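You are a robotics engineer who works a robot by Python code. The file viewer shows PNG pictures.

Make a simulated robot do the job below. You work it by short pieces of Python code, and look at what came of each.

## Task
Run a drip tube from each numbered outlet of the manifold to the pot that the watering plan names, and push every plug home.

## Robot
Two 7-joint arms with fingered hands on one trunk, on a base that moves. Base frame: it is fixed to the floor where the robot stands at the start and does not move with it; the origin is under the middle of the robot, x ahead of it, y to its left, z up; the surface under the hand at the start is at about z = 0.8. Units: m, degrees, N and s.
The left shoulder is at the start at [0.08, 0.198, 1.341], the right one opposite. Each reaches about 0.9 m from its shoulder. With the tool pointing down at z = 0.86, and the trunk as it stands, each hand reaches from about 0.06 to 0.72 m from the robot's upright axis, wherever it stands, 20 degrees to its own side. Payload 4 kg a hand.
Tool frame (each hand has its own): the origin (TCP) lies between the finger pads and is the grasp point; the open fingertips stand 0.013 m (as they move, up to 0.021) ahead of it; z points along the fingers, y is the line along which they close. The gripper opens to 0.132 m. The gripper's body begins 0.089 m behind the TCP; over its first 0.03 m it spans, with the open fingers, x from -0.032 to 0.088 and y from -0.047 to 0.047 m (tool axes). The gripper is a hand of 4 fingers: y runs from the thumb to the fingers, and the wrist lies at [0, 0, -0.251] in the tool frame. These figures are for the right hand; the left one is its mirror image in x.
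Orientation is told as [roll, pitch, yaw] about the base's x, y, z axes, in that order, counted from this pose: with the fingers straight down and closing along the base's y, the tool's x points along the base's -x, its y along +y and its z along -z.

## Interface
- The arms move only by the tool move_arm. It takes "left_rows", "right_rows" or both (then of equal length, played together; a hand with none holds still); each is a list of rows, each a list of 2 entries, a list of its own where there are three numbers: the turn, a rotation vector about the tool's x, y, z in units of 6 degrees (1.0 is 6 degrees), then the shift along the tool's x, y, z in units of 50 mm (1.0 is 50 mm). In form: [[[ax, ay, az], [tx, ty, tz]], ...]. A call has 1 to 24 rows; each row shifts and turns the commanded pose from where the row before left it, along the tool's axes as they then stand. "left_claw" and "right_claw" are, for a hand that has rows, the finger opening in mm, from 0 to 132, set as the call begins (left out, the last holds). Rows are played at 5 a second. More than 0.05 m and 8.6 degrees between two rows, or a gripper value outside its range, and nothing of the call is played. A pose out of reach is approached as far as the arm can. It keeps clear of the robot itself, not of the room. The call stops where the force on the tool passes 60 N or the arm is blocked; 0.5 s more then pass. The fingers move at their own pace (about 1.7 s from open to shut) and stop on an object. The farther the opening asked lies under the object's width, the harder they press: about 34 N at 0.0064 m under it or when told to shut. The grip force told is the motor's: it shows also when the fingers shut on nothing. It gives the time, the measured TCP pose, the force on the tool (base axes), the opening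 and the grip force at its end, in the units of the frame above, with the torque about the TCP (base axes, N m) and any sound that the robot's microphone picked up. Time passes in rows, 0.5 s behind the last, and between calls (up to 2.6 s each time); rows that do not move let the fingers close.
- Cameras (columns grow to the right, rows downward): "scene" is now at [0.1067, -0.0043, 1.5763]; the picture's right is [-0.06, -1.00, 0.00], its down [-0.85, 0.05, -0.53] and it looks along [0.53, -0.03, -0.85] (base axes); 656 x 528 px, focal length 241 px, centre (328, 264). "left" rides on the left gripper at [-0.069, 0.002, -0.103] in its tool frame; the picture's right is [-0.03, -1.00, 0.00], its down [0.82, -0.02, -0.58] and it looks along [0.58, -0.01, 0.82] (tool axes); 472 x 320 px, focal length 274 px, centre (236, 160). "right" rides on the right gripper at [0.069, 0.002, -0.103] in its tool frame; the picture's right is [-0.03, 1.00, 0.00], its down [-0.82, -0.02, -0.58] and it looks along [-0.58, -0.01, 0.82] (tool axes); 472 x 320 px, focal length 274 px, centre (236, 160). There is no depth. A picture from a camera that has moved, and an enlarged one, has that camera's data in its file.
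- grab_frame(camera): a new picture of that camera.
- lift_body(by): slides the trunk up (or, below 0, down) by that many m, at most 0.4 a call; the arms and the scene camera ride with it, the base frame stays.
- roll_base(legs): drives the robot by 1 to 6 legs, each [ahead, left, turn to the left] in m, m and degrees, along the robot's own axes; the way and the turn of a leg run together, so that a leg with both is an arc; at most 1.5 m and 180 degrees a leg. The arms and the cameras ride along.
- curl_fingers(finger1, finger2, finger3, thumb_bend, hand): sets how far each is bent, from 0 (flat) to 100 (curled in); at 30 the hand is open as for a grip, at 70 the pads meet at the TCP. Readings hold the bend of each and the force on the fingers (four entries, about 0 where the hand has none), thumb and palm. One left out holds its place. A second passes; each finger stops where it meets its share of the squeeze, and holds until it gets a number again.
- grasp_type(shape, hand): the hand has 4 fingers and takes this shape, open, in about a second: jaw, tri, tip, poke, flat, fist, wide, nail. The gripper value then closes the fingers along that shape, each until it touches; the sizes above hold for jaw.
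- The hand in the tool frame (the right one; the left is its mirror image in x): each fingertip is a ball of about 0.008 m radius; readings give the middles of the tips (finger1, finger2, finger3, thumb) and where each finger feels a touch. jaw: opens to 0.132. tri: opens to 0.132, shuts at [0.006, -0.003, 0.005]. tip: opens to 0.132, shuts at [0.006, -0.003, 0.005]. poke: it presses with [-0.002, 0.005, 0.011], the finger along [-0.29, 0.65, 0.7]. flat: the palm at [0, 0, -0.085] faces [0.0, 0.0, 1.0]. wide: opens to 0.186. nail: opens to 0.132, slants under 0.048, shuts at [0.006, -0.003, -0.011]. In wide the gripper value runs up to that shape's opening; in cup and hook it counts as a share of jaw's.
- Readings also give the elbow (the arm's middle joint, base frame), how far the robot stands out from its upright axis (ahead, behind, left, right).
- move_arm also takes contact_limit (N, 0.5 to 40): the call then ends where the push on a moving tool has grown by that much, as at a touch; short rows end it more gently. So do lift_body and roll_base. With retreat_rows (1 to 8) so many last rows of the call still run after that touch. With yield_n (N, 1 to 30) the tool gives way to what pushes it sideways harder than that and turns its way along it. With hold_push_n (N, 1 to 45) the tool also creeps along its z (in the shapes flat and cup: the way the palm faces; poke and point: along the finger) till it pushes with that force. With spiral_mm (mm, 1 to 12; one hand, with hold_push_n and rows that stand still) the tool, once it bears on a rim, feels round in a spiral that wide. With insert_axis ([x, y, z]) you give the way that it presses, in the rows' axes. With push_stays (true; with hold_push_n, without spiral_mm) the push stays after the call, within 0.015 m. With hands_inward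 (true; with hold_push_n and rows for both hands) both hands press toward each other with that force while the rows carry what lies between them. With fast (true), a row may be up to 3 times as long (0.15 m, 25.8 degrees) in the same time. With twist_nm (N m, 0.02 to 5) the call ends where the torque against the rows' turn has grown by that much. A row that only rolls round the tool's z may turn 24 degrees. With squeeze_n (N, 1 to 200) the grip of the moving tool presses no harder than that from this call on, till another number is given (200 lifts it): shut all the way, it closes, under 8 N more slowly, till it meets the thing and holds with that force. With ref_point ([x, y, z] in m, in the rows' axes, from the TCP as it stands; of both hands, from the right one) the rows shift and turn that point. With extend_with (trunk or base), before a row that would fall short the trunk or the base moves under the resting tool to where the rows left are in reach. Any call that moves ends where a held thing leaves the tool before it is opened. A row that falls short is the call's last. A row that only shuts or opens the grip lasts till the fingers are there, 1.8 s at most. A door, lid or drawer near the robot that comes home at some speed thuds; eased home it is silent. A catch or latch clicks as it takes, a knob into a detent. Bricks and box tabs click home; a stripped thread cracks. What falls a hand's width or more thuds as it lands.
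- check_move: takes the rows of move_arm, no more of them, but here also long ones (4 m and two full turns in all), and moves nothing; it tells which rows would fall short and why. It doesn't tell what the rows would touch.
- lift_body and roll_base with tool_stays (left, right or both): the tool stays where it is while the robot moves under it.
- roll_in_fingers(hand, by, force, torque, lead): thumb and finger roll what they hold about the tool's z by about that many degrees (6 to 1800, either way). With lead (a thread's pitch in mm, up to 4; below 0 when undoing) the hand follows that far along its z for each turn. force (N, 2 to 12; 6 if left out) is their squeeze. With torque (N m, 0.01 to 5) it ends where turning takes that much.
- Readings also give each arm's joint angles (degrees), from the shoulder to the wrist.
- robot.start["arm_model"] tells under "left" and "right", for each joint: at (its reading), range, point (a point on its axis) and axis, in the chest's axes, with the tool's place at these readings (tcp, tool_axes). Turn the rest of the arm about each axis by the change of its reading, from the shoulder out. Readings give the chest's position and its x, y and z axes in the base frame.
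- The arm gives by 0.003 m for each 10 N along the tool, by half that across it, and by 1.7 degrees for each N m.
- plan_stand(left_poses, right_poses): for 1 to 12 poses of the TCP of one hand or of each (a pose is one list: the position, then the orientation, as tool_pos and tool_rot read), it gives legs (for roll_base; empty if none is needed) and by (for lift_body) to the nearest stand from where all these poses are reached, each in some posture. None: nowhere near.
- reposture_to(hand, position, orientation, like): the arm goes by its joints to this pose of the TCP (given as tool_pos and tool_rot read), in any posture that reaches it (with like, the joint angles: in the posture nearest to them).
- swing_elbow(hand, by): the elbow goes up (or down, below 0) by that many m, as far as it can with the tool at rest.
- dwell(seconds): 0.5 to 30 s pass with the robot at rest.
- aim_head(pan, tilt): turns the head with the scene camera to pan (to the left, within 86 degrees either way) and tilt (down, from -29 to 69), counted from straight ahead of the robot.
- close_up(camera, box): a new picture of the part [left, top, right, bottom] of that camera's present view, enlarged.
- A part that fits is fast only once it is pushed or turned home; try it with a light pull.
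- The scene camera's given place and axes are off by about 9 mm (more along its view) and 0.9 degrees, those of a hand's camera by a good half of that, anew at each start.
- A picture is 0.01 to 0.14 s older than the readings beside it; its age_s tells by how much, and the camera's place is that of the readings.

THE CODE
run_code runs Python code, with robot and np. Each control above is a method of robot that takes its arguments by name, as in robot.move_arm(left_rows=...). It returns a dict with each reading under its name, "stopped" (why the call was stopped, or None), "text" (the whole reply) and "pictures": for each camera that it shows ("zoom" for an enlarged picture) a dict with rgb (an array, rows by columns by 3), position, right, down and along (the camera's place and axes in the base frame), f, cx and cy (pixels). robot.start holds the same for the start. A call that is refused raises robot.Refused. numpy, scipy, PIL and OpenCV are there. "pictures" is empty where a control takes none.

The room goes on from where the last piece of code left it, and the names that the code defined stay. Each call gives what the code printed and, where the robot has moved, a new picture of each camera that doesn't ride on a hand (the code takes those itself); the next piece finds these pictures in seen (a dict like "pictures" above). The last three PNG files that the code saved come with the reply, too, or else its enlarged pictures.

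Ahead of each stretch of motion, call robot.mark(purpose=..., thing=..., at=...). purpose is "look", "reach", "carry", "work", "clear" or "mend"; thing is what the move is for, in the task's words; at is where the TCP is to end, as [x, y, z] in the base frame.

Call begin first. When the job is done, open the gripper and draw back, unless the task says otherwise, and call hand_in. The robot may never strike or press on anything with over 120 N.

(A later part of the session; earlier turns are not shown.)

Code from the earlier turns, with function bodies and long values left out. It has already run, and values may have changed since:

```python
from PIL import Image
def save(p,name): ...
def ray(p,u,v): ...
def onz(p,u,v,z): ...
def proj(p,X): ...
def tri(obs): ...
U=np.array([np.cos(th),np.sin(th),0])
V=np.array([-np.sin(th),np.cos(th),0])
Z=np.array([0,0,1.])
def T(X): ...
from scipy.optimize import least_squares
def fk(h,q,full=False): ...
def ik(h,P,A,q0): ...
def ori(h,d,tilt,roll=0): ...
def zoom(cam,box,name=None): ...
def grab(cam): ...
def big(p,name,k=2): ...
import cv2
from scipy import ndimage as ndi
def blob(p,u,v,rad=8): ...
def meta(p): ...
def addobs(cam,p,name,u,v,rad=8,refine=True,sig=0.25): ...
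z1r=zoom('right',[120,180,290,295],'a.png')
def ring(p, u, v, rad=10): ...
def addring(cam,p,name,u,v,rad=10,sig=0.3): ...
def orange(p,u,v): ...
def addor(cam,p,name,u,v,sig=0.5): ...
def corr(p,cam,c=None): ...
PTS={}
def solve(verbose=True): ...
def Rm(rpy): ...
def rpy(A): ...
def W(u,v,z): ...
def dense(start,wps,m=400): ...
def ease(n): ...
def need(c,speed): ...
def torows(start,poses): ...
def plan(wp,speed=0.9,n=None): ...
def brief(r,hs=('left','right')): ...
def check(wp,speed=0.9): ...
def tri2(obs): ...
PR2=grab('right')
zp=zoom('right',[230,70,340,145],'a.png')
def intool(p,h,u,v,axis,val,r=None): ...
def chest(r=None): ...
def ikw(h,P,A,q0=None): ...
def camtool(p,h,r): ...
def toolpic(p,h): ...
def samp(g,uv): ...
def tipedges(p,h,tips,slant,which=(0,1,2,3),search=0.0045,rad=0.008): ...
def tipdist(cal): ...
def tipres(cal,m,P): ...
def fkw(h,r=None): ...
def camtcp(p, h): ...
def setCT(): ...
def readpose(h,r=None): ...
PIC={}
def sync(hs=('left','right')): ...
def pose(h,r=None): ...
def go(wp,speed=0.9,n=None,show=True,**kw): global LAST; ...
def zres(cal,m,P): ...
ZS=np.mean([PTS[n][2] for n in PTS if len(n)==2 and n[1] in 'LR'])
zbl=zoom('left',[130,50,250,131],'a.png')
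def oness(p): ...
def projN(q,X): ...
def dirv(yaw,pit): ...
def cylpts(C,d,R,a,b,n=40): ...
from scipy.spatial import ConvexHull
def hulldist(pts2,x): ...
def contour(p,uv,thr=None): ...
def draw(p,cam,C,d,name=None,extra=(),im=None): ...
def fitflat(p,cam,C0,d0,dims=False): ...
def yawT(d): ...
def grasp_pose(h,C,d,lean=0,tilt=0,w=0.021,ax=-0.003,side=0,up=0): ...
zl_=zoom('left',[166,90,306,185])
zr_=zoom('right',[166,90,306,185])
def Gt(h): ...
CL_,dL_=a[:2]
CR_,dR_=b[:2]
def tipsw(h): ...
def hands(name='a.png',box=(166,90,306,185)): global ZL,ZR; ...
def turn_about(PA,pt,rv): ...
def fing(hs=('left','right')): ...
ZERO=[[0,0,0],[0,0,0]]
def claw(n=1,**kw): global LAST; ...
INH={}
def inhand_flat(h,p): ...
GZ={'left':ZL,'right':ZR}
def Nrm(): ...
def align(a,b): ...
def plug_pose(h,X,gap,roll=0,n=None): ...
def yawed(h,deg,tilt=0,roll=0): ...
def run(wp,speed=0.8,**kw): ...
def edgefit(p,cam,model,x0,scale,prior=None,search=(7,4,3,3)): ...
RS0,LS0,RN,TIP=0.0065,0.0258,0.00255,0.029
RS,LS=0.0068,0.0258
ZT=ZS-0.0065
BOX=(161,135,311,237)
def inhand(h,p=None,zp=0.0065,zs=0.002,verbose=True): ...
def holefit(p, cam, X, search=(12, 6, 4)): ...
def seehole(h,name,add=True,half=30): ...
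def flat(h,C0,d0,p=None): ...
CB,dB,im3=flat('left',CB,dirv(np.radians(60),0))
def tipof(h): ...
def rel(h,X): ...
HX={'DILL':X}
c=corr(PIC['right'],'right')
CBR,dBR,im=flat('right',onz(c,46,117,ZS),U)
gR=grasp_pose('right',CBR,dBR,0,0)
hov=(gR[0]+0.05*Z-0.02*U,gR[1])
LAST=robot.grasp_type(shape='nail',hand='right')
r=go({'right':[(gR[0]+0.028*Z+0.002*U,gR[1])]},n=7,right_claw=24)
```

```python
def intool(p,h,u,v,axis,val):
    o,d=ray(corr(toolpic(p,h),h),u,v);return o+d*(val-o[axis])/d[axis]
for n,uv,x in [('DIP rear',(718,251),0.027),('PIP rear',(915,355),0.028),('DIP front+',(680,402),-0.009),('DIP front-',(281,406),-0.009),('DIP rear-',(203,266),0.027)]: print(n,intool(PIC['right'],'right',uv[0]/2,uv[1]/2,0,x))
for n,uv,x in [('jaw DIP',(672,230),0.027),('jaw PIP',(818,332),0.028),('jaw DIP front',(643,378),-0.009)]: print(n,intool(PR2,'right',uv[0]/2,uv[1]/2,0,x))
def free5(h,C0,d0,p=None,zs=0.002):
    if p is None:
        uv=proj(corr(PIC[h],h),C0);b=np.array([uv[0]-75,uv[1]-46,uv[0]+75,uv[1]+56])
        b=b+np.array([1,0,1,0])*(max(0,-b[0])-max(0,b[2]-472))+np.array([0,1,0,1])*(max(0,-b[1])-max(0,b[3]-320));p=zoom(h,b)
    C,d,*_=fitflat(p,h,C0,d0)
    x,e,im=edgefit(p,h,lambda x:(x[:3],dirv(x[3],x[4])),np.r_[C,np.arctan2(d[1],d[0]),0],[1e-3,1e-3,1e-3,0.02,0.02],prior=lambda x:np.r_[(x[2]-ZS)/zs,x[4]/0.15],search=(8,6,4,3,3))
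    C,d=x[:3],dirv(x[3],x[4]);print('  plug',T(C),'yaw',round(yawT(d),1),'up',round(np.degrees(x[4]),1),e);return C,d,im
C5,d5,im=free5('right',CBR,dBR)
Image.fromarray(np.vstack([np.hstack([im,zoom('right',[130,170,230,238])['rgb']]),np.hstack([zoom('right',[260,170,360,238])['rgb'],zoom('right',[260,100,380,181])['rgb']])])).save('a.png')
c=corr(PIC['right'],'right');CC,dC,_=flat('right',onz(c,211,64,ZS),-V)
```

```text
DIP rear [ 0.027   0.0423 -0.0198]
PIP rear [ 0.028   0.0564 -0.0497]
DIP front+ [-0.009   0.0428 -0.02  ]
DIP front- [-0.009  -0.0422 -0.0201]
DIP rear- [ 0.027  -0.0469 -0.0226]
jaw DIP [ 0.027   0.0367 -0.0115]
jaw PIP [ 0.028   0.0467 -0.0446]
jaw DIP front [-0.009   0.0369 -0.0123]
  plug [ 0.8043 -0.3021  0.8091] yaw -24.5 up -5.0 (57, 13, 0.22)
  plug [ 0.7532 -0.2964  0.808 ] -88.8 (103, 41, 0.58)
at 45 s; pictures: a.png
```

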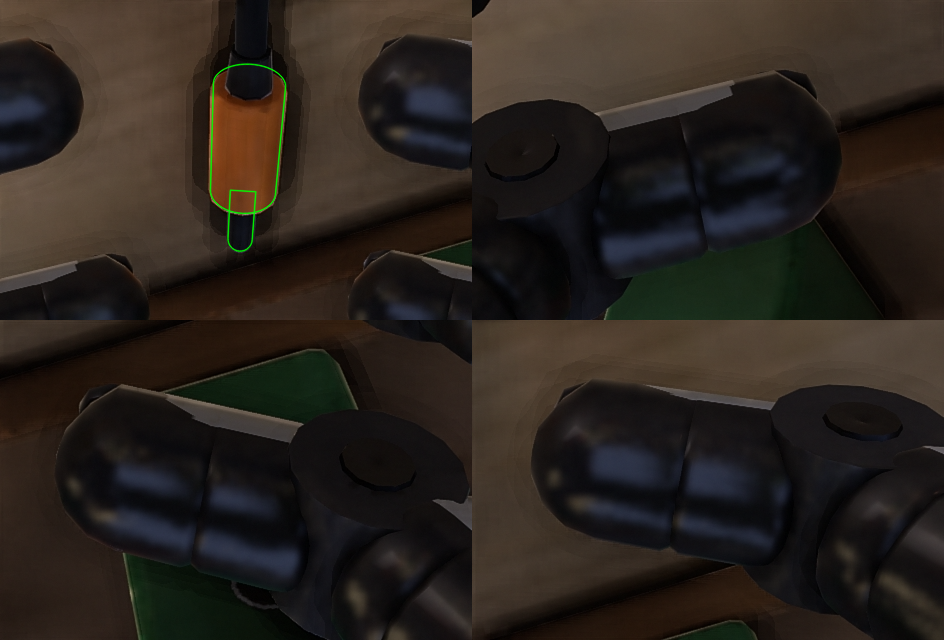

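```python
Ah=yawed('right',-18,-5);G=C5-0.003*d5;G[2]=ZT+0.0085
gN=(G-Ah@np.array([-0.018,0,-0.011]),Ah)
r=go({'right':[(gN[0]+0.012*Z+0.002*U,Ah),(gN[0]-0.003*Z,Ah)]},n=6,contact_limit=3,right_claw=22);print(tipsw('right'));fing(('right',))
im0=zoom('right',(136,110,336,246))['rgb']
Image.fromarray(np.hstack([PIC['right']['rgb'],im0])).save('a.png')
```

```text
t 47.1 stopped stopped in row 6 (right hand): the force on the tool changed by as much as was asked; the commanded pose now lies on the row's line, as far along as the tool got chest z 1.3081 []
  right [ 0.784  -0.2947  0.8066] [0.2, 4.9, -27.5] F [ 0.2  0.  -0.4] w 0.0212 g 0.0 q [20.0, 16.3, 32.4, 46.8, 136.3, 124.8, 44.1]
   at right [ 0.7854 -0.2966  0.807 ] err [ 1.8 -1.6  9.4] 0.3 rows 6
[[ 0.7756 -0.2738  0.8198]
 [ 0.8091 -0.2841  0.8164]
 [ 0.7971 -0.3201  0.8158]
 [ 0.7626 -0.3091  0.8198]]
  right w 0.0212 g 0.0 ff [0.0, 0.1, 0.0, 0.0, 0.0, 0.0] tips [[0.0173, 0.0187, -0.0113], [-0.0179, 0.0192, -0.0109], [-0.0176, -0.0187, -0.0103], [0.0188, -0.0189, -0.0113]] touch None
at 47 s; pictures: scene, a.png
```

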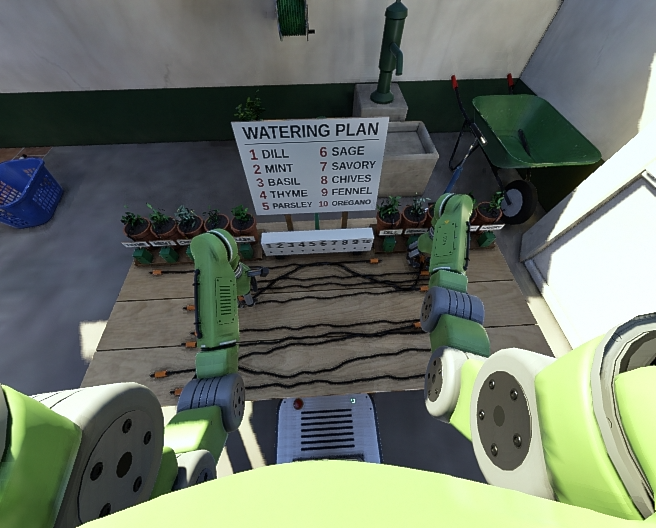

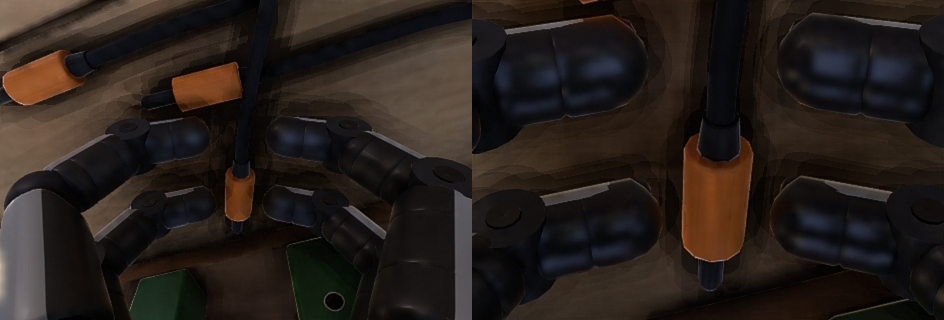

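```python
r=go({'right':[(gN[0]-0.001*Z,Ah)]},n=3,contact_limit=4);print(tipsw('right'));fing(('right',))
im0=zoom('right',BOX)['rgb']
if tipsw('right')[1:3,2].mean()<0.812:
    r=claw(n=6,right=0,squeeze_n=25,hold_push_n=3);brief(r,('right',));fing(('right',));print(tipsw('right'),r['right_bend'])
Image.fromarray(np.hstack([im0,zoom('right',BOX)['rgb']])).save('a.png')
```

```text
t 48.2 stopped None chest z 1.3082 []
  right [ 0.7829 -0.2931  0.7996] [0.1, 5.6, -27.5] F [ 0.3 -0.4 -0.1] w 0.0212 g 0.0 q [19.8, 16.7, 31.3, 46.3, 136.7, 123.9, 44.8]
   at right [ 0.7826 -0.2936  0.7995] err [-0.9  1.4 -0.1] 0.4 rows 3
[[ 0.773  -0.2709  0.8124]
 [ 0.8065 -0.2811  0.8087]
 [ 0.7945 -0.3171  0.8081]
 [ 0.7601 -0.3062  0.8125]]
  right w 0.0212 g 0.0 ff [0.0, 0.0, 0.1, 0.1, 0.2, 0.0] tips [[0.0173, 0.0187, -0.0113], [-0.0179, 0.0192, -0.0109], [-0.0176, -0.0187, -0.0103], [0.0188, -0.0189, -0.0113]] touch None
t 51.9 stopped None chest z 1.3109 []
  right [ 0.7818 -0.2929  0.7969] [0.1, 5.3, -27.6] F [-0.3 -0.1  2.2] w 0.0051 g 25.1 q [19.8, 16.9, 30.8, 46.3, 137.2, 123.2, 45.3]
  right w 0.0051 g 25.1 ff [0.0, 23.0, 21.7, 0.1, 0.0, 0.1] tips [[0.0186, 0.0086, -0.0102], [-0.0179, 0.0116, -0.0121], [-0.0175, -0.0117, -0.0134], [0.0193, -0.0083, -0.0114]] touch [None, [-0.0191, 0.0077, -0.0117], [-0.0195, -0.0065, -0.0129], None]
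[[ 0.7679 -0.2809  0.8091]
 [ 0.8036 -0.2893  0.8076]
 [ 0.7961 -0.3114  0.809 ]
 [ 0.7622 -0.2968  0.8104]] [75.0, 74.0, 73.0, 61.0]
at 53 s; pictures: scene, a.png
```

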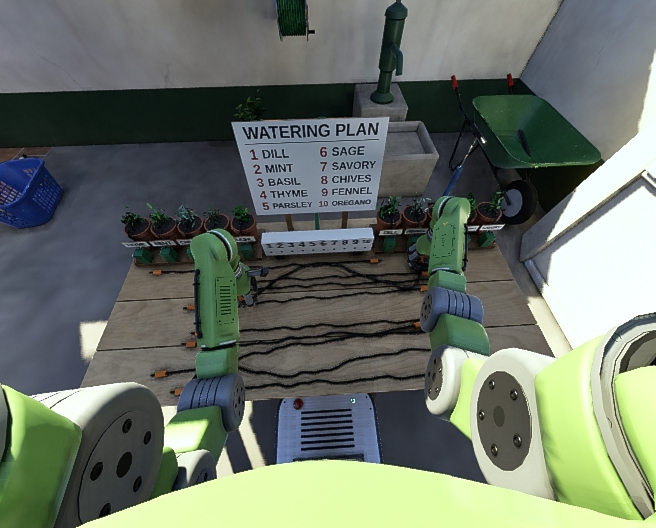

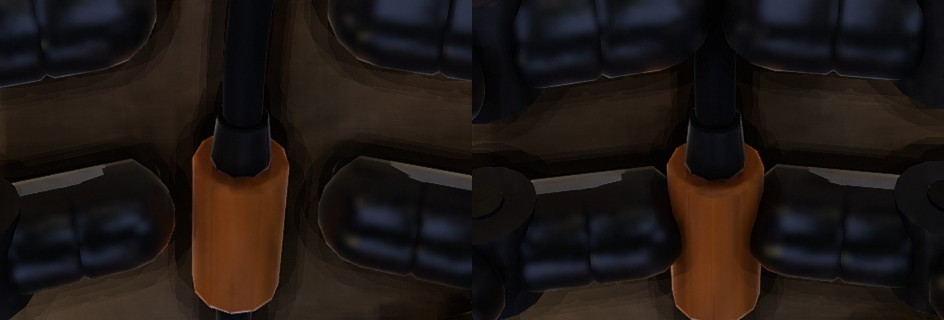

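```python
BOX=(156,158,316,266)
def Gt(h): return np.array([-0.018 if h=='right' else 0.018,0,-0.011])
def inhand(h,p=None,zp=-0.012,zs=0.0015,verbose=True):
    p=p or zoom(h,BOX);P,A=camtcp(p,h);sg=-1. if h=='right' else 1.
    def tl(x): return np.array([sg*x[0],x[1],x[2]]),np.array([sg*np.cos(x[3])*np.cos(x[4]),np.sin(x[3])*np.cos(x[4]),np.sin(x[4])])
    def model(x): C,d=tl(x);return P+A@C,A@d
    q=corr(p,h);c,m=contour(p,proj(q,P+A@np.array([sg*0.024,0,zp])))
    def f(x):
        C,d=model(np.r_[x[:2],zp,x[2],x[3]]);return np.r_[hulldist(projN(q,cylpts(C,d,RS,-LS/2,LS/2)),c)+0.5,x[3]/0.1]
    s=least_squares(f,[0.021,0,0,0],x_scale=[1e-3,1e-3,0.03,0.03],loss='cauchy',f_scale=2)
    best=None
    for dp in (-0.12,0,0.12):
        x,e,im=edgefit(p,h,model,np.r_[s.x[:2],zp,s.x[2],dp],[1e-3,1e-3,1e-3,0.02,0.02],prior=lambda x:np.r_[(x[2]-zp)/zs,x[4]/0.15],search=(9,6,4,3))
        sc=e[2]-0.004*(e[0]+e[1])
        if best is None or sc<best[0]: best=(sc,x,e,im)
    sc,x,e,im=best;INH[h]=tl(x)
    if verbose: print(' ',h,'in hand: ahead,y,z mm',(x[:3]*1000).round(1),'yaw,nose-down deg',np.degrees(x[3:]).round(1),e)
    return im
im0=inhand('right')
P,A=pose('right');pR=plug_pose('right',HX['DILL'],0.014)
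robot.mark(purpose='carry',thing='plug to the DILL socket',at=list(map(float,pR[0])))
r=run({'right':[(P+0.022*Z-0.008*U,A),(W(0.76,-0.235,0.84),yawed('right',-8,-2)),pR]},n=9)
fing(('right',));im1=inhand('right');X,im2=seehole('right','DILL')
Image.fromarray(np.hstack([im0,im1,im2])).save('a.png');rel('right',X)
```

```text
right in hand: ahead,y,z mm [ 18.   -0.3 -14.7] yaw,nose-down deg [-0.5 -0.9] (88, 10, 0.53)
t 58.6 stopped None chest z 1.3109 []
  right [ 0.7746 -0.1829  0.834 ] [0.0, 1.0, -8.5] F [ 0.1 -0.1  0.6] w 0.005 g 25.0 q [6.8, 1.0, 44.0, 58.7, 131.5, 132.0, 33.6]
   at right [ 0.7762 -0.1851  0.8338] err [ 0.1 -0.2 -1.2] 0.2 rows 9
  right w 0.005 g 25.0 ff [0.0, 21.5, 21.5, 0.1, 0.0, 0.0] tips [[0.0186, 0.0086, -0.0102], [-0.0179, 0.0116, -0.0121], [-0.0175, -0.0117, -0.0134], [0.0193, -0.0083, -0.0114]] touch [None, [-0.0184, 0.0055, -0.0128], [-0.0179, -0.0061, -0.0133], None]
  right in hand: ahead,y,z mm [ 19.2  -0.4 -13.9] yaw,nose-down deg [-0.5  0.7] (94, 11, 0.5)
  hole DILL offset left,up, radius mm [-0.12  0.28  3.56] 40 0.24
  tip in, left, up mm [-13.    0.   -2.9] yaw,up deg [ 0.1 -1.6]
at 61 s; pictures: scene, a.png
```

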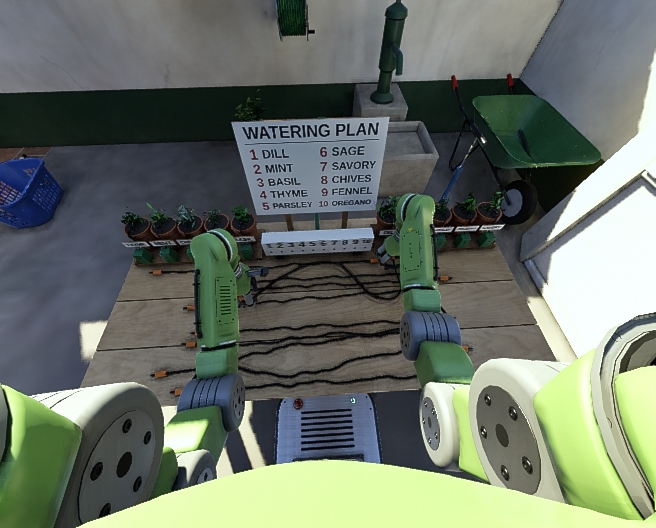

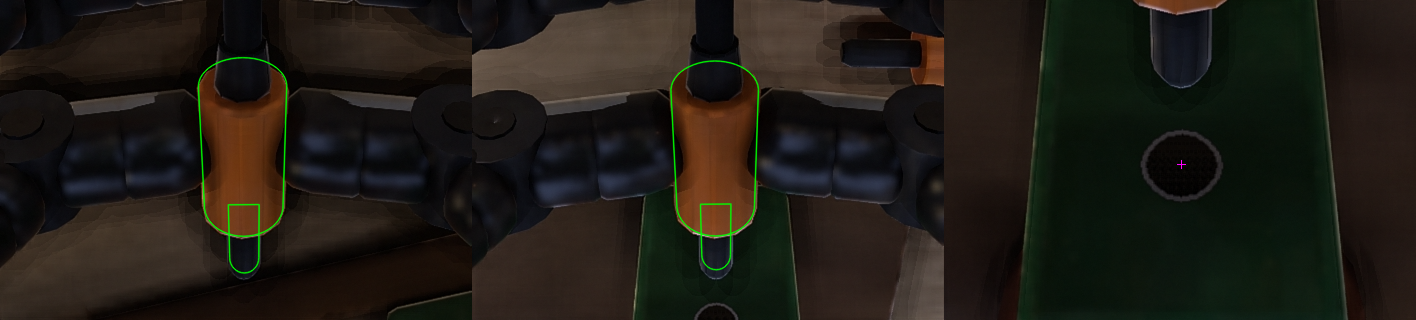

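```python
def edgefit(p,cam,model,x0,scale,prior=None,search=(7,4,3,3),up=1):
    q=corr(p,cam);k=p['f']/700;x=np.array(x0,float)
    a=ndi.gaussian_filter(p['rgb'].astype(float),(1.0,1.0,0));sm=a.sum(2)+15
    og=(a[...,0]-a[...,1])/sm+0.5*(a[...,0]-a[...,2])/sm   # sleeve: high
    bl=(a[...,2]-0.5*a[...,1]-0.5*a[...,0])/sm;lg=np.log(sm)
    def outl(x):
        C,d=model(x);s=projN(q,cylpts(C,d,RS0,-LS0/2,LS0/2,48))
        w=C+d*(TIP-RN)-q['position'];w/=np.linalg.norm(w);e1=d-w*(d@w);e1/=np.linalg.norm(e1);e2=np.cross(w,e1);t=np.linspace(-np.pi/2,np.pi/2,17)
        cap=C+d*(TIP-RN)+RN*(np.outer(np.cos(t),e1)+np.outer(np.sin(t),e2));n=projN(q,np.vstack([cap,C+d*LS0/2+RN*e2,C+d*LS0/2-RN*e2]))
        return s,n
    def along(h,step):
        h=h[ConvexHull(h).vertices];h=np.r_[h,h[:1]];L=np.r_[0,np.cumsum(np.linalg.norm(np.diff(h,axis=0),axis=1))];t=np.arange(0,L[-1],step)
        f=lambda t:np.c_[np.interp(t%L[-1],L,h[:,0]),np.interp(t%L[-1],L,h[:,1])]
        tg=f(t+1)-f(t-1);tg/=np.linalg.norm(tg,axis=1)[:,None];return f(t),np.c_[tg[:,1],-tg[:,0]]
    for sr in search:
        s,n=outl(x);E=[[],[]];sr=sr*k;ts=np.linspace(-sr-3,sr+3,61);st=max(2,int(round(3/(ts[1]-ts[0]))))
        for j,h in enumerate((s,n)):
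            for pt,nr in zip(*along(h,(3 if j==0 else 1.5)*k)):
                if not(5<pt[0]<sm.shape[1]-5 and 5<pt[1]<sm.shape[0]-5): continue
                if j==1 and hulldist(s,pt[None])[0]<4*k: continue
                uv=pt+np.outer(ts,nr)
                if j==0:
                    pr=-samp(og,uv);thr=0.13
                else:
                    l=samp(lg,uv)
                    if l[-6:].mean()-l[:6].mean()>0.5: pr=samp(sm,uv);pr=pr/pr.max();thr=0.25
                    else: pr=-samp(bl,uv);thr=0.06
                dd=np.gradient(pr);i=dd.argmax()
                if 2<i<58 and pr[min(i+st,60)]-pr[max(i-st,0)]>thr:
                    w=np.clip(dd-0.5*dd[i],0,None)*(abs(np.arange(61)-i)<=st);E[j].append(pt+nr*(ts@w/w.sum()))
        E=[np.array(e).reshape(-1,2) for e in E]
        def f(x):
            s,n=outl(x);r_=np.r_[hulldist(s,E[0]),hulldist(n,E[1])]/k;c=max(0.7,sr/k/3);r_=np.sign(r_)*np.sqrt(np.log1p((r_/c)**2))*c
            return np.r_[r_,prior(x)] if prior else r_
        sol=least_squares(f,x,x_scale=scale);x=sol.x
    s,n=outl(x);im=(255*(p['rgb']/255.)**0.7).astype(np.uint8)
    if up>1: im=cv2.resize(im,None,fx=up,fy=up,interpolation=cv2.INTER_CUBIC)
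    for h in (s,n): cv2.polylines(im,[np.round((h[ConvexHull(h).vertices]*up-0.5)*16).astype(np.int32)],True,(0,255,0),1,cv2.LINE_AA,4)
    if up>1:
        for e in np.vstack(E): cv2.circle(im,(int(e[0]*up),int(e[1]*up)),1,(255,0,0),-1)
    return x,(len(E[0]),len(E[1]),round(float(np.median(abs(sol.fun))),2)),im
def inhand(h,p=None,zp=-0.0125,zs=0.001,verbose=True,up=1):
    p=p or zoom(h,BOX);P,A=camtcp(p,h);sg=-1. if h=='right' else 1.
    def tl(x): return np.array([sg*x[0],x[1],x[2]]),np.array([sg*np.cos(x[3])*np.cos(x[4]),np.sin(x[3])*np.cos(x[4]),np.sin(x[4])])
    def model(x): C,d=tl(x);return P+A@C,A@d
    q=corr(p,h);c,m=contour(p,proj(q,P+A@np.array([sg*0.024,0,zp])))
    def f(x):
        C,d=model(np.r_[x[:2],zp,x[2],x[3]]);return np.r_[hulldist(projN(q,cylpts(C,d,RS,-LS/2,LS/2)),c)+0.5,x[3]/0.1]
    s=least_squares(f,[0.021,0,0,0],x_scale=[1e-3,1e-3,0.03,0.03],loss='cauchy',f_scale=2)
    best=None
    for dp in (-0.12,0,0.12):
        x,e,im=edgefit(p,h,model,np.r_[s.x[:2],zp,s.x[2],dp],[1e-3,1e-3,1e-3,0.02,0.02],prior=lambda x:np.r_[(x[2]-zp)/zs,x[4]/0.15],search=(10,7,4,3),up=up)
        sc=e[2]-0.006*(e[0]+e[1])
        if best is None or sc<best[0]: best=(sc,x,e,im)
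    sc,x,e,im=best;INH[h]=tl(x)
    if verbose: print(' ',h,'in hand: ahead,y,z mm',(x[:3]*1000).round(1),'yaw,nose-down deg',np.degrees(x[3:]).round(1),e)
    return im
ims=[]
for p,cam,C,d in [(zbl,'left',CL_,dL_),(zl_,'left',CL_,dL_),(zp,'right',CR_,dR_),(zr_,'right',CR_,dR_)]:
    C,d,*_=fitflat(p,cam,C,d)
    def model(x):
        global RS0,LS0,RN,TIP
        RS0,LS0,RN,TIP=x[3:7];return np.r_[x[:2],ZS],dirv(x[2],0)
    x,e,im=edgefit(p,cam,model,np.r_[C[:2],np.arctan2(d[1],d[0]),0.0065,0.0258,0.0026,0.029],[1e-3,1e-3,0.02,1e-3,1e-3,1e-3,1e-3],prior=lambda x:(x[5:]-[0.0026,0.029])/0.003,search=(5,3,3));print(cam,(x[3:]*1000).round(2),e)
RS0,LS0,RN,TIP=0.0065,0.0258,0.00255,0.029
im=inhand('right',up=2);rel('right',X);Image.fromarray(im).save('a.png')
```

```text
left [ 7.27 25.72  2.86 28.79] (70, 45, 0.35)
left [ 6.84 25.38  2.88 29.  ] (75, 15, 0.53)
right [ 6.63 26.34  2.95 29.01] (41, 39, 0.48)
right [ 6.49 25.75  2.89 29.  ] (60, 5, 0.25)
  right in hand: ahead,y,z mm [ 19.4  -0.4 -14.2] yaw,nose-down deg [-0.5 -3.7] (106, 53, 1.17)
  tip in, left, up mm [-12.9   0.1  -0.4] yaw,up deg [0.1 2.8]
at 64 s; pictures: a.png
```

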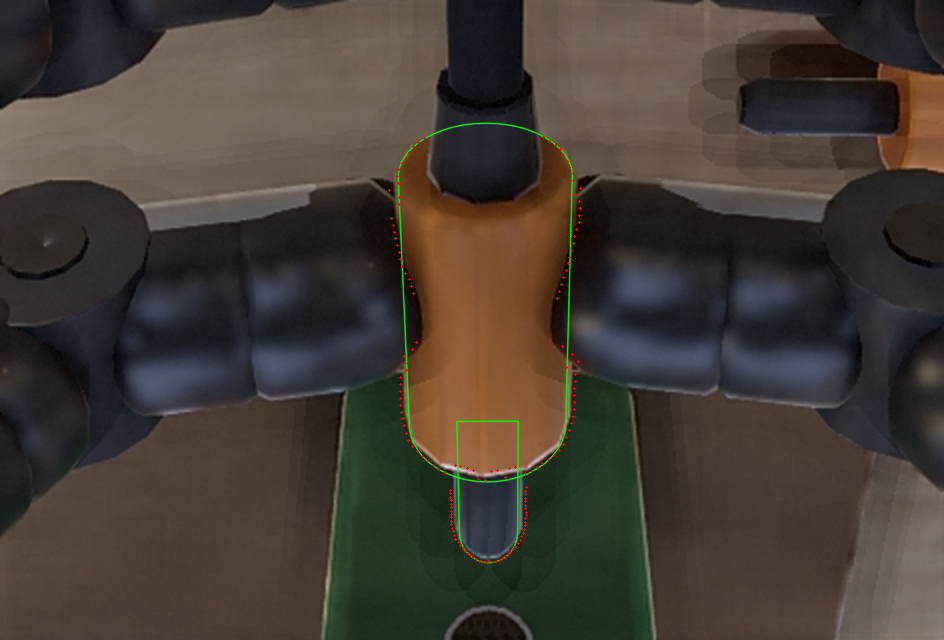

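```python
import inspect
def outline(q,C,d):
    s=projN(q,cylpts(C,d,RS0,-LS0/2,LS0/2,48))
    n=projN(q,np.vstack([cylpts(C,d,RN,LS0/2,TIP-0.0015,24),cylpts(C,d,RN*0.7,TIP-0.0015,TIP,24)]))
    return s,n
def along(h,step):
    h=h[ConvexHull(h).vertices];h=np.r_[h,h[:1]];L=np.r_[0,np.cumsum(np.linalg.norm(np.diff(h,axis=0),axis=1))];t=np.arange(0,L[-1],step)
    f=lambda t:np.c_[np.interp(t%L[-1],L,h[:,0]),np.interp(t%L[-1],L,h[:,1])]
    tg=f(t+1)-f(t-1);tg/=np.linalg.norm(tg,axis=1)[:,None];return f(t),np.c_[tg[:,1],-tg[:,0]]
def edgefit(p,cam,model,x0,scale,prior=None,search=(7,4,3,3),up=1,skip=None):
    q=corr(p,cam);k=p['f']/700;x=np.array(x0,float)
    a=ndi.gaussian_filter(p['rgb'].astype(float),(0.8,0.8,0));sm=a.sum(2)+15
    og=(a[...,0]-a[...,2]);bl=(a[...,2]-0.5*a[...,1]-0.5*a[...,0]);lg=np.log(sm)
    outl=lambda x:outline(q,*model(x))
    for sr in search:
        s,n=outl(x);E=[[],[]];sr=sr*k;ts=np.linspace(-sr-3,sr+3,61);st=max(2,int(round(3/(ts[1]-ts[0]))))
        for j,h in enumerate((s,n)):
            for pt,nr in zip(*along(h,(2 if j==0 else 1.5)*k)):
                if not(5<pt[0]<sm.shape[1]-5 and 5<pt[1]<sm.shape[0]-5): continue
                if j==1 and hulldist(s,pt[None])[0]<4*k: continue
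                if j==0 and skip is not None and skip(pt): continue
                uv=pt+np.outer(ts,nr)
                if j==0: pr=-samp(og,uv);thr=12
                else:
                    l=samp(lg,uv)
                    if l[-6:].mean()-l[:6].mean()>0.5: pr=samp(sm,uv);pr=pr/pr.max();thr=0.25
                    else: pr=-samp(bl,uv);thr=6
                dd=np.gradient(pr);i=dd.argmax()
                if 2<i<58 and pr[min(i+st,60)]-pr[max(i-st,0)]>thr:
                    w=np.clip(dd-0.5*dd[i],0,None)*(abs(np.arange(61)-i)<=st);E[j].append(pt+nr*(ts@w/w.sum()))
        E=[np.array(e).reshape(-1,2) for e in E]
        def f(x):
            s,n=outl(x);r_=np.r_[hulldist(s,E[0]),hulldist(n,E[1])]/k;c=max(0.7,sr/k/3);r_=np.sign(r_)*np.sqrt(np.log1p((r_/c)**2))*c
            return np.r_[r_,prior(x)] if prior else r_
        sol=least_squares(f,x,x_scale=scale);x=sol.x
    s,n=outl(x);im=(255*(p['rgb']/255.)**0.7).astype(np.uint8)
    if up>1: im=cv2.resize(im,None,fx=up,fy=up,interpolation=cv2.INTER_CUBIC)
    for h in (s,n): cv2.polylines(im,[np.round((h[ConvexHull(h).vertices]*up-0.5)*16).astype(np.int32)],True,(0,255,0),1,cv2.LINE_AA,4)
    if up>1:
        for e in np.vstack(E): cv2.circle(im,(int(e[0]*up),int(e[1]*up)),1,(255,0,0),-1)
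    return x,(len(E[0]),len(E[1]),round(float(np.median(abs(sol.fun))),2)),im
ims=[]
zA=zoom('right',[260,150,400,245]);cA=corr(zA,'right')
for p,cam,C,d in [(zbl,'left',CL_,dL_),(GZ['left'],'left',CL_-0.01*U,dL_),(zp,'right',CR_,dR_),(GZ['right'],'right',CR_-0.007*U,dR_),(z1r,'right',PTS['AR'],-V)]:
    C,d,*_=fitflat(p,cam,C,d)
    def model(x):
        global RS0,LS0,RN,TIP
        RS0,LS0,RN,TIP=x[3:7];return np.r_[x[:2],ZS],dirv(x[2],0)
    x,e,im=edgefit(p,cam,model,np.r_[C[:2],np.arctan2(d[1],d[0]),0.0065,0.0258,0.0027,0.0285],[1e-3,1e-3,0.02,1e-3,1e-3,1e-3,1e-3],prior=lambda x:(x[5:]-[0.0027,0.029])/0.003,search=(6,4,3));print(cam,(x[3:]*1000).round(2),e);ims.append(im)
Image.fromarray(np.vstack([np.hstack(ims[:3]),np.hstack(ims[3:]+[zA['rgb']])])).save('a.png')
```

```text
left [ 6.82 25.45  2.83 28.11] (114, 47, 0.16)
left [ 6.79 24.58  2.84 27.67] (119, 53, 0.45)
right [ 6.88 25.04  2.92 28.04] (91, 40, 0.13)
right [ 6.72 24.59  2.45 28.25] (120, 37, 0.27)
right [ 6.66 24.54  2.6  28.06] (72, 36, 0.09)
at 67 s; pictures: a.png
```

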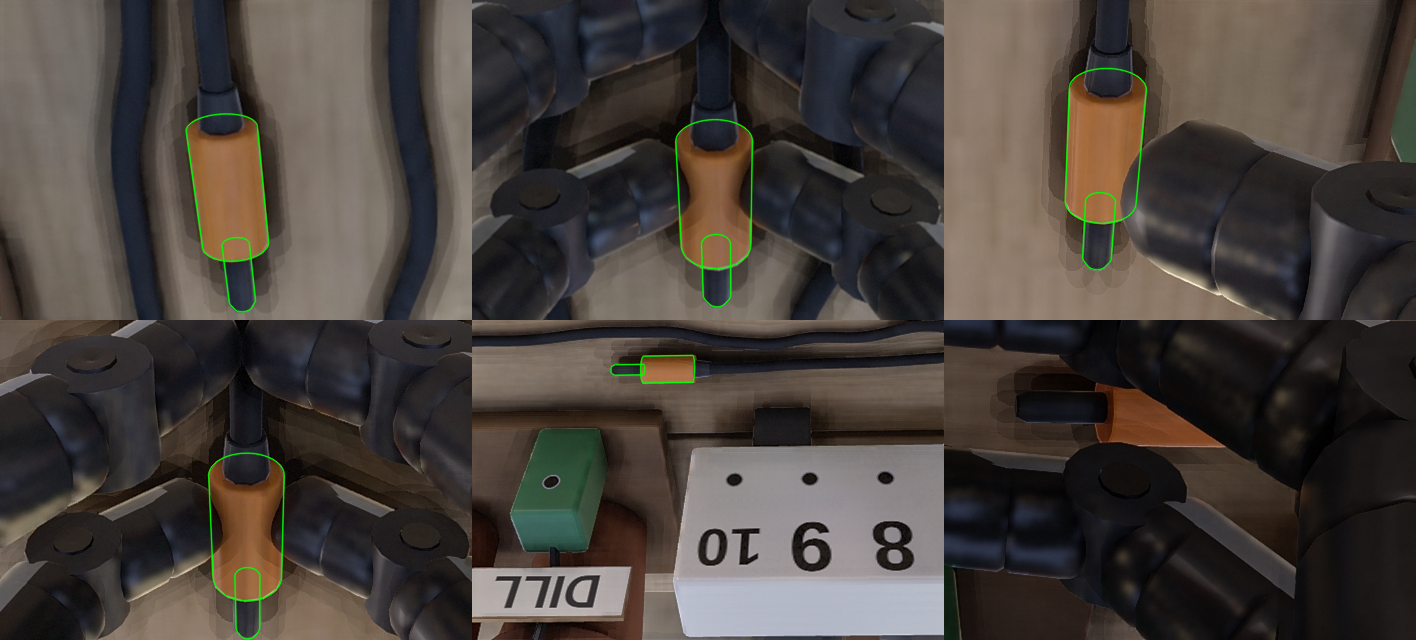

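```python
RS0,LS0,RN,TIP=0.00678,0.0247,0.0028,0.028
sync();im0=inhand('right');rel('right',X)
robot.mark(purpose='work',thing='plug into the DILL socket',at=list(map(float,plug_pose('right',X,-0.016)[0])))
r=go({'right':[plug_pose('right',X,0.003)]},n=3)
im1=inhand('right');rel('right',X)
r=go({'right':[plug_pose('right',X,-0.017)]},n=8,contact_limit=5)
fing(('right',));im2=inhand('right');rel('right',X);print([l for l in r['text'].split('\n') if 'sound' in l or 'click' in l or 'heard' in l])
Image.fromarray(np.hstack([im0,im1,zoom('right',BOX)['rgb']])).save('a.png')
```

```text
right in hand: ahead,y,z mm [ 19.8  -0.4 -13.2] yaw,nose-down deg [-0.5 -4.8] (142, 57, 0.53)
  tip in, left, up mm [-13.5   0.   -1.1] yaw,up deg [0.1 4. ]
t 72.0 stopped None chest z 1.3104 []
  right [ 0.785  -0.1828  0.8401] [-0.3, 5.1, -8.8] F [ 0.1  0.4 -0.3] w 0.005 g 24.9 q [6.3, 6.9, 43.3, 51.6, 128.3, 135.7, 31.7]
   at right [ 0.7857 -0.1845  0.8393] err [-0.2  0.5  1.2] 0.2 rows 3
  right in hand: ahead,y,z mm [ 19.7  -0.4 -13.3] yaw,nose-down deg [-0.4 -4.6] (143, 52, 0.53)
  tip in, left, up mm [-3.3  0.6  1.2] yaw,up deg [ 0.  -0.2]
t 76.0 stopped stopped in row 7 (right hand): the force on the tool changed by as much as was asked; the commanded pose now lies on the row's line, as far along as the tool got chest z 1.3107 []
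  right [ 0.7975 -0.1823  0.8389] [0.3, 4.7, -8.8] F [-2.   0.4  0.9] w 0.0046 g 25.3 q [6.4, 10.3, 40.6, 50.0, 130.2, 133.8, 33.1]
   at right [ 0.7979 -0.1845  0.8389] err [-8.1  0.2  1. ] 0.2 rows 8
  right w 0.0046 g 25.3 ff [0.0, 21.8, 21.9, 0.0, 0.0, 0.1] tips [[0.0186, 0.0086, -0.0102], [-0.0179, 0.0116, -0.0121], [-0.0175, -0.0117, -0.0134], [0.0193, -0.0083, -0.0114]] touch [None, [-0.0181, 0.0059, -0.0128], [-0.0176, -0.0069, -0.0132], None]
  right in hand: ahead,y,z mm [ 19.5  -0.4 -13.6] yaw,nose-down deg [-0.7 -7.3] (148, 4, 0.49)
  tip in, left, up mm [8.7 0.1 2.7] yaw,up deg [-0.3  2.8]
[]
at 76 s; pictures: scene, a.png
```

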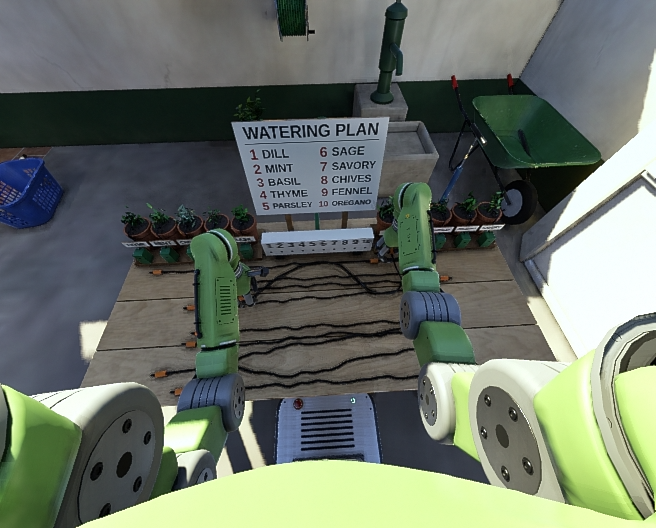

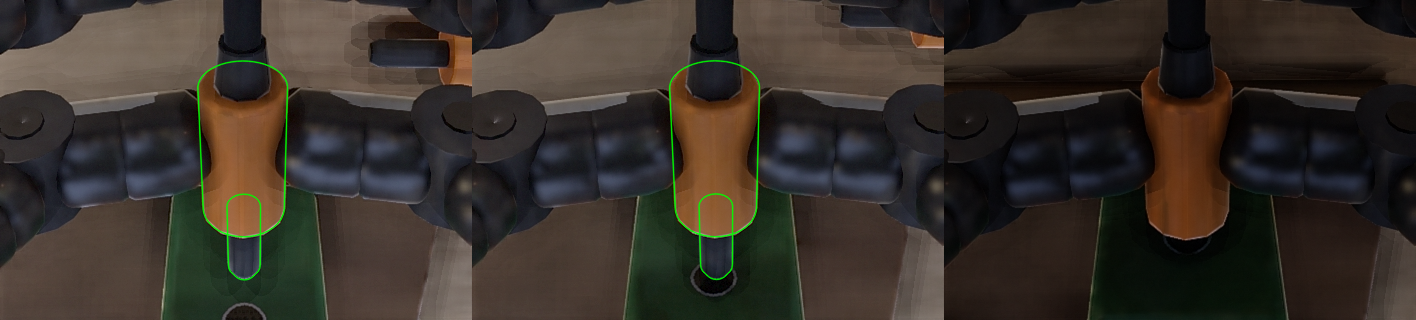

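```python
P,A=pose('right')
r=go({'right':[(P+Nrm()*0.010-0.0005*Z,A)]},n=5,contact_limit=18)
fing(('right',));print(r['text'].split('\n')[-4:],[k for k in r if 'oun' in k])
keep=INH['right'];im2=inhand('right');rel('right',X)
Image.fromarray(np.hstack([im2,zoom('right',BOX)['rgb']])).save('a.png')
```

```text
t 77.8 stopped stopped in row 5 (right hand): the force on the tool changed by as much as was asked; the commanded pose now lies on the row's line, as far along as the tool got chest z 1.3093 []
  right [ 0.7988 -0.1825  0.837 ] [0.4, 4.4, -8.9] F [-8.2 -0.4  3.9] w 0.0047 g 24.6 q [6.4, 11.2, 39.5, 49.9, 131.0, 132.8, 34.0]
   at right [ 0.7994 -0.1835  0.8373] err [-8.6  0.9 -1.1] 0.4 rows 5
  right w 0.0047 g 24.6 ff [0.0, 22.0, 22.7, 0.1, 0.0, 0.1] tips [[0.0186, 0.0086, -0.0102], [-0.0179, 0.0116, -0.0121], [-0.0175, -0.0117, -0.0134], [0.0193, -0.0083, -0.0114]] touch [None, [-0.0187, 0.006, -0.013], [-0.0195, -0.0071, -0.0127], None]
['chest position: [0.2569, 0.0266, 1.3093]', 'chest axes: [[0.9858, -0.168, 0.0001], [0.168, 0.9858, 0.0], [-0.0001, 0.0, 1.0]]', 'head pan, tilt: [-3.3, 58.1]', "stopped in row 5 (right hand): the force on the tool changed by as much as was asked; the commanded pose now lies on the row's line, as far along as the tool got"] []
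  right in hand: ahead,y,z mm [ 18.9  -0.4 -14. ] yaw,nose-down deg [-0.8 -7.7] (150, 0, 0.45)
  tip in, left, up mm [9.6 0.7 1.9] yaw,up deg [-0.7  3.4]
at 78 s; pictures: scene, a.png
```

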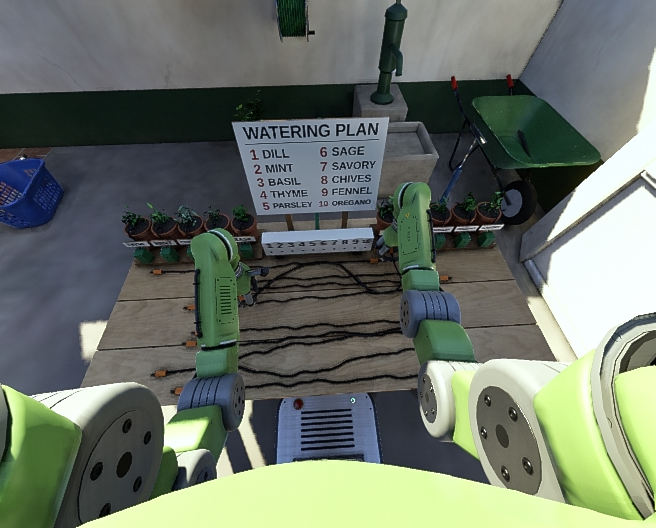

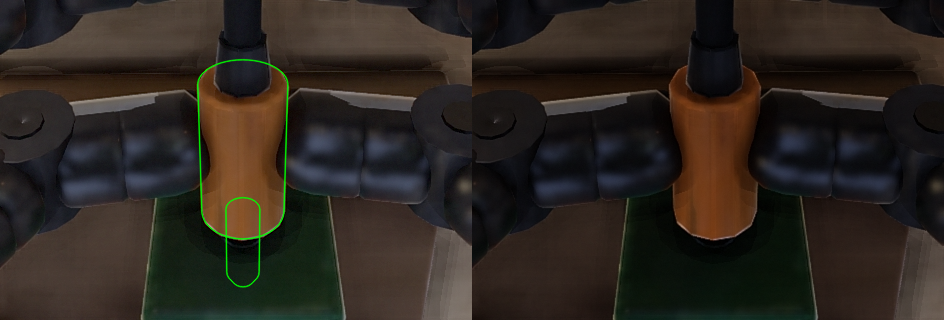

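```python
def nudge(h,dw,still=2,n=1,**kw):
    global LAST
    P,A=pose(h);rows=[[[0,0,0],[float(x) for x in A.T@np.array(dw)/0.05/n]]]*n+[ZERO]*still
    LAST=robot.move_arm(**{h+'_rows':rows},**kw);sync()
    print('t',LAST['clock'],LAST['stopped'],'moved',(T(pose(h)[0]-P)*1000).round(1),'F',T(np.array(LAST[h+'_contact_force'])).round(1),'Tq',T(np.array(LAST[h+'_wrist_torque'])).round(2),'g',LAST[h+'_grasp_force'],{k:LAST[k] for k in LAST if k not in KEYS})
    return LAST
KEYS=set(robot.start.keys())|{'left_touch','right_touch'}|{k for k in r if 'joints allow' in k}
r=nudge('right',0.0015*Z,still=3,right_claw=0,squeeze_n=32);print(r['text'].split('\n')[-3:])
im2=inhand('right');rel('right',X);fing(('right',))
zz=zoom('right',[197,205,277,259])
Image.fromarray(np.hstack([im2,(255*(zz['rgb']/255.)**0.5).astype(np.uint8)])).save('a.png')
```

```text
t 78.8 None moved [-0.7 -0.   2.6] F [-8.9 -0.7  0. ] Tq [ 0.07 -0.15 -0.01] g 32.0 {'left_mean force': [0.04, -0.21, -0.14], 'right_mean force': [-9.11, 0.89, 1.09]}
['chest position: [0.2575, 0.0265, 1.31]', 'chest axes: [[0.9858, -0.1681, -0.0007], [0.1681, 0.9858, 0.0001], [0.0007, -0.0002, 1.0]]', 'head pan, tilt: [-3.3, 58.1]']
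  right in hand: ahead,y,z mm [ 18.8  -0.7 -14.1] yaw,nose-down deg [-0.5 -6.3] (147, 0, 0.45)
  tip in, left, up mm [8.9 0.6 3.7] yaw,up deg [-0.3  1.7]
  right w 0.0047 g 32.0 ff [0.1, 27.2, 27.6, 0.0, 0.1, 0.0] tips [[0.0176, 0.0076, -0.012], [-0.0179, 0.0116, -0.0121], [-0.0175, -0.0117, -0.0134], [0.0193, -0.0083, -0.0114]] touch [None, [-0.0185, 0.0067, -0.0133], [-0.0181, -0.0079, -0.0128], None]
at 79 s; pictures: scene, a.png
```

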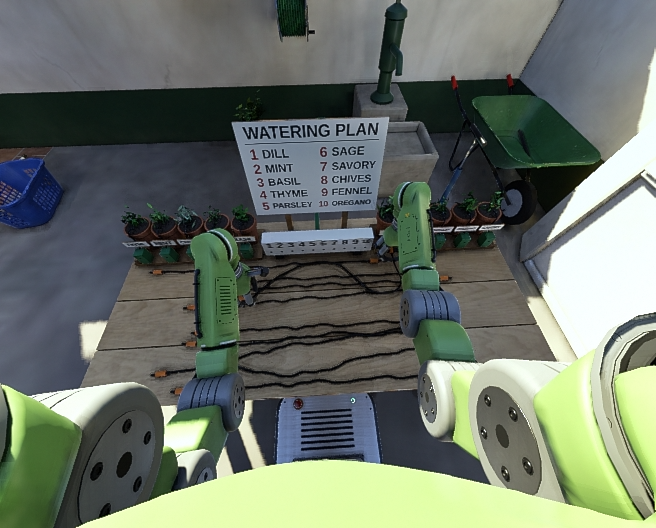

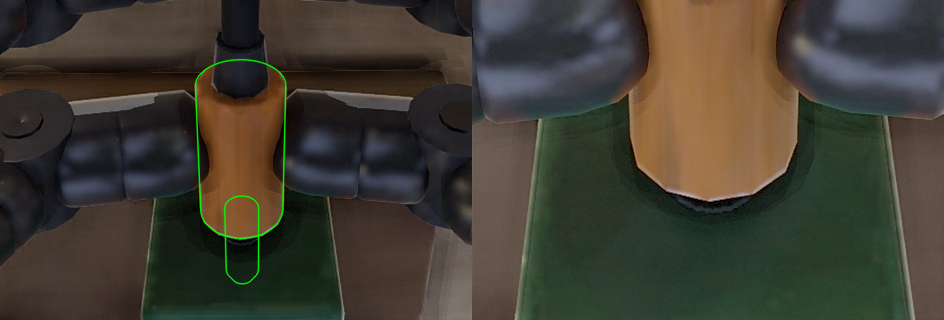

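```python
r=nudge('right',Nrm()*0.009,still=0,n=6,contact_limit=20);print(r['text'].split('\n')[-3:])
im2=inhand('right');rel('right',X);fing(('right',))
zz=zoom('right',[197,205,277,259])
Image.fromarray(np.hstack([im2,(255*(zz['rgb']/255.)**0.5).astype(np.uint8)])).save('a.png')
```

```text
t 80.3 None moved [ 6.1 -1.2 -1.5] F [-17.6  -1.1   3.1] Tq [-0.03 -0.29 -0.02] g 31.8 {'heard': 'snap'}
['chest axes: [[0.9857, -0.1685, 0.0014], [0.1685, 0.9857, 0.0002], [-0.0014, 0.0, 1.0]]', 'head pan, tilt: [-3.3, 58.1]', 'heard: snap']
  right in hand: ahead,y,z mm [ 19.6  -0.8 -12.9] yaw,nose-down deg [ -0.3 -10. ] (147, 7, 0.63)
  tip in, left, up mm [15.5 -0.8  2.9] yaw,up deg [-0.4  5.6]
  right w 0.0047 g 31.8 ff [0.1, 27.5, 28.3, 0.0, 0.0, 0.1] tips [[0.0176, 0.0076, -0.012], [-0.0179, 0.0116, -0.0121], [-0.0175, -0.0117, -0.0134], [0.0197, -0.0086, -0.0123]] touch [None, [-0.0186, 0.0061, -0.0129], [-0.0179, -0.0082, -0.0134], None]
at 80 s; pictures: scene, a.png
```

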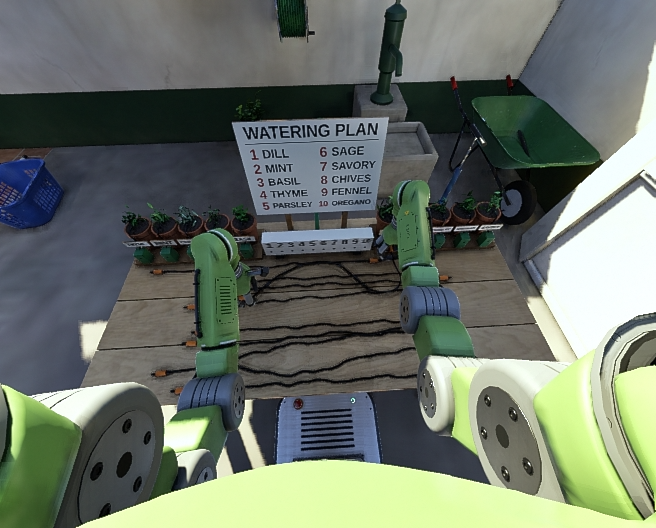

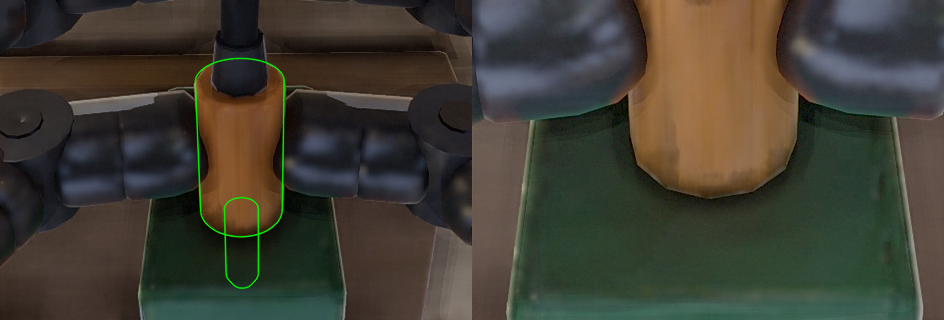

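```python
r=nudge('right',-Nrm()*0.0034-0.0003*Z,still=2,n=1);fing(('right',))
im1=zoom('right',BOX)['rgb']
robot.mark(purpose='clear',thing='plug in the DILL socket',at=list(map(float,pose('right')[0]+0.05*Z-0.02*U)))
r=claw(n=1,right=24)
P,A=pose('right')
r=go({'right':[(P+0.02*Z-0.003*U,A),(W(0.775,-0.125,0.875),yawed('right',0,2,8))],'left':[(pose('left')[0]+0.012*Z,pose('left')[1])]},n=6)
robot.mark(purpose='mend',thing='fallen left plug of the first drip tube',at=list(map(float,CB)))
LAST=robot.grasp_type(shape='nail',hand='left');sync()
Image.fromarray(np.vstack([np.hstack([PIC['left']['rgb'],PIC['right']['rgb']]),np.hstack([zoom('left',[160,80,320,188])['rgb'],im1])])).save('a.png')
zoom('scene',[200,215,460,424],'b.png')
```

```text
t 81.2 None moved [-0.4 -0.1  0.1] F [-10.6  -0.6   2.5] Tq [-0.02 -0.19  0.02] g 32.2 {'left_mean force': [0.02, 0.12, 0.16], 'right_mean force': [-12.0, 1.64, 3.67]}
  right w 0.0047 g 32.2 ff [0.0, 27.6, 28.1, 0.0, 0.1, 0.0] tips [[0.0176, 0.0076, -0.012], [-0.0179, 0.0116, -0.0121], [-0.0175, -0.0117, -0.0134], [0.0197, -0.0086, -0.0123]] touch [None, [-0.0185, 0.0062, -0.012], [-0.0182, -0.0082, -0.0131], None]
t 84.4 stopped None chest z 1.3048 []
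  right [ 0.7777 -0.124   0.8743] [7.9, -1.9, -9.8] F [-0.9 -0.2  0.8] w 0.0257 g 0.2 q [3.8, -1.6, 47.6, 65.4, 133.1, 141.8, 33.8]
  left [0.6798 0.2865 0.8579] [0.0, -1.1, -94.6] F [-1.4 -0.2  0.7] w 0.0231 g 0.0 q [4.4, -21.0, 50.9, 83.7, 119.4, 150.1, 119.2]
   at right [ 0.7773 -0.1246  0.8746] err [ 2.3  0.4 -0.4] 0.3 rows 6
   at left [0.6801 0.2876 0.8578] err [ 0.3 -0.6  0.4] 0.1 rows 6
at 85 s; pictures: scene, a.png, b.png
```

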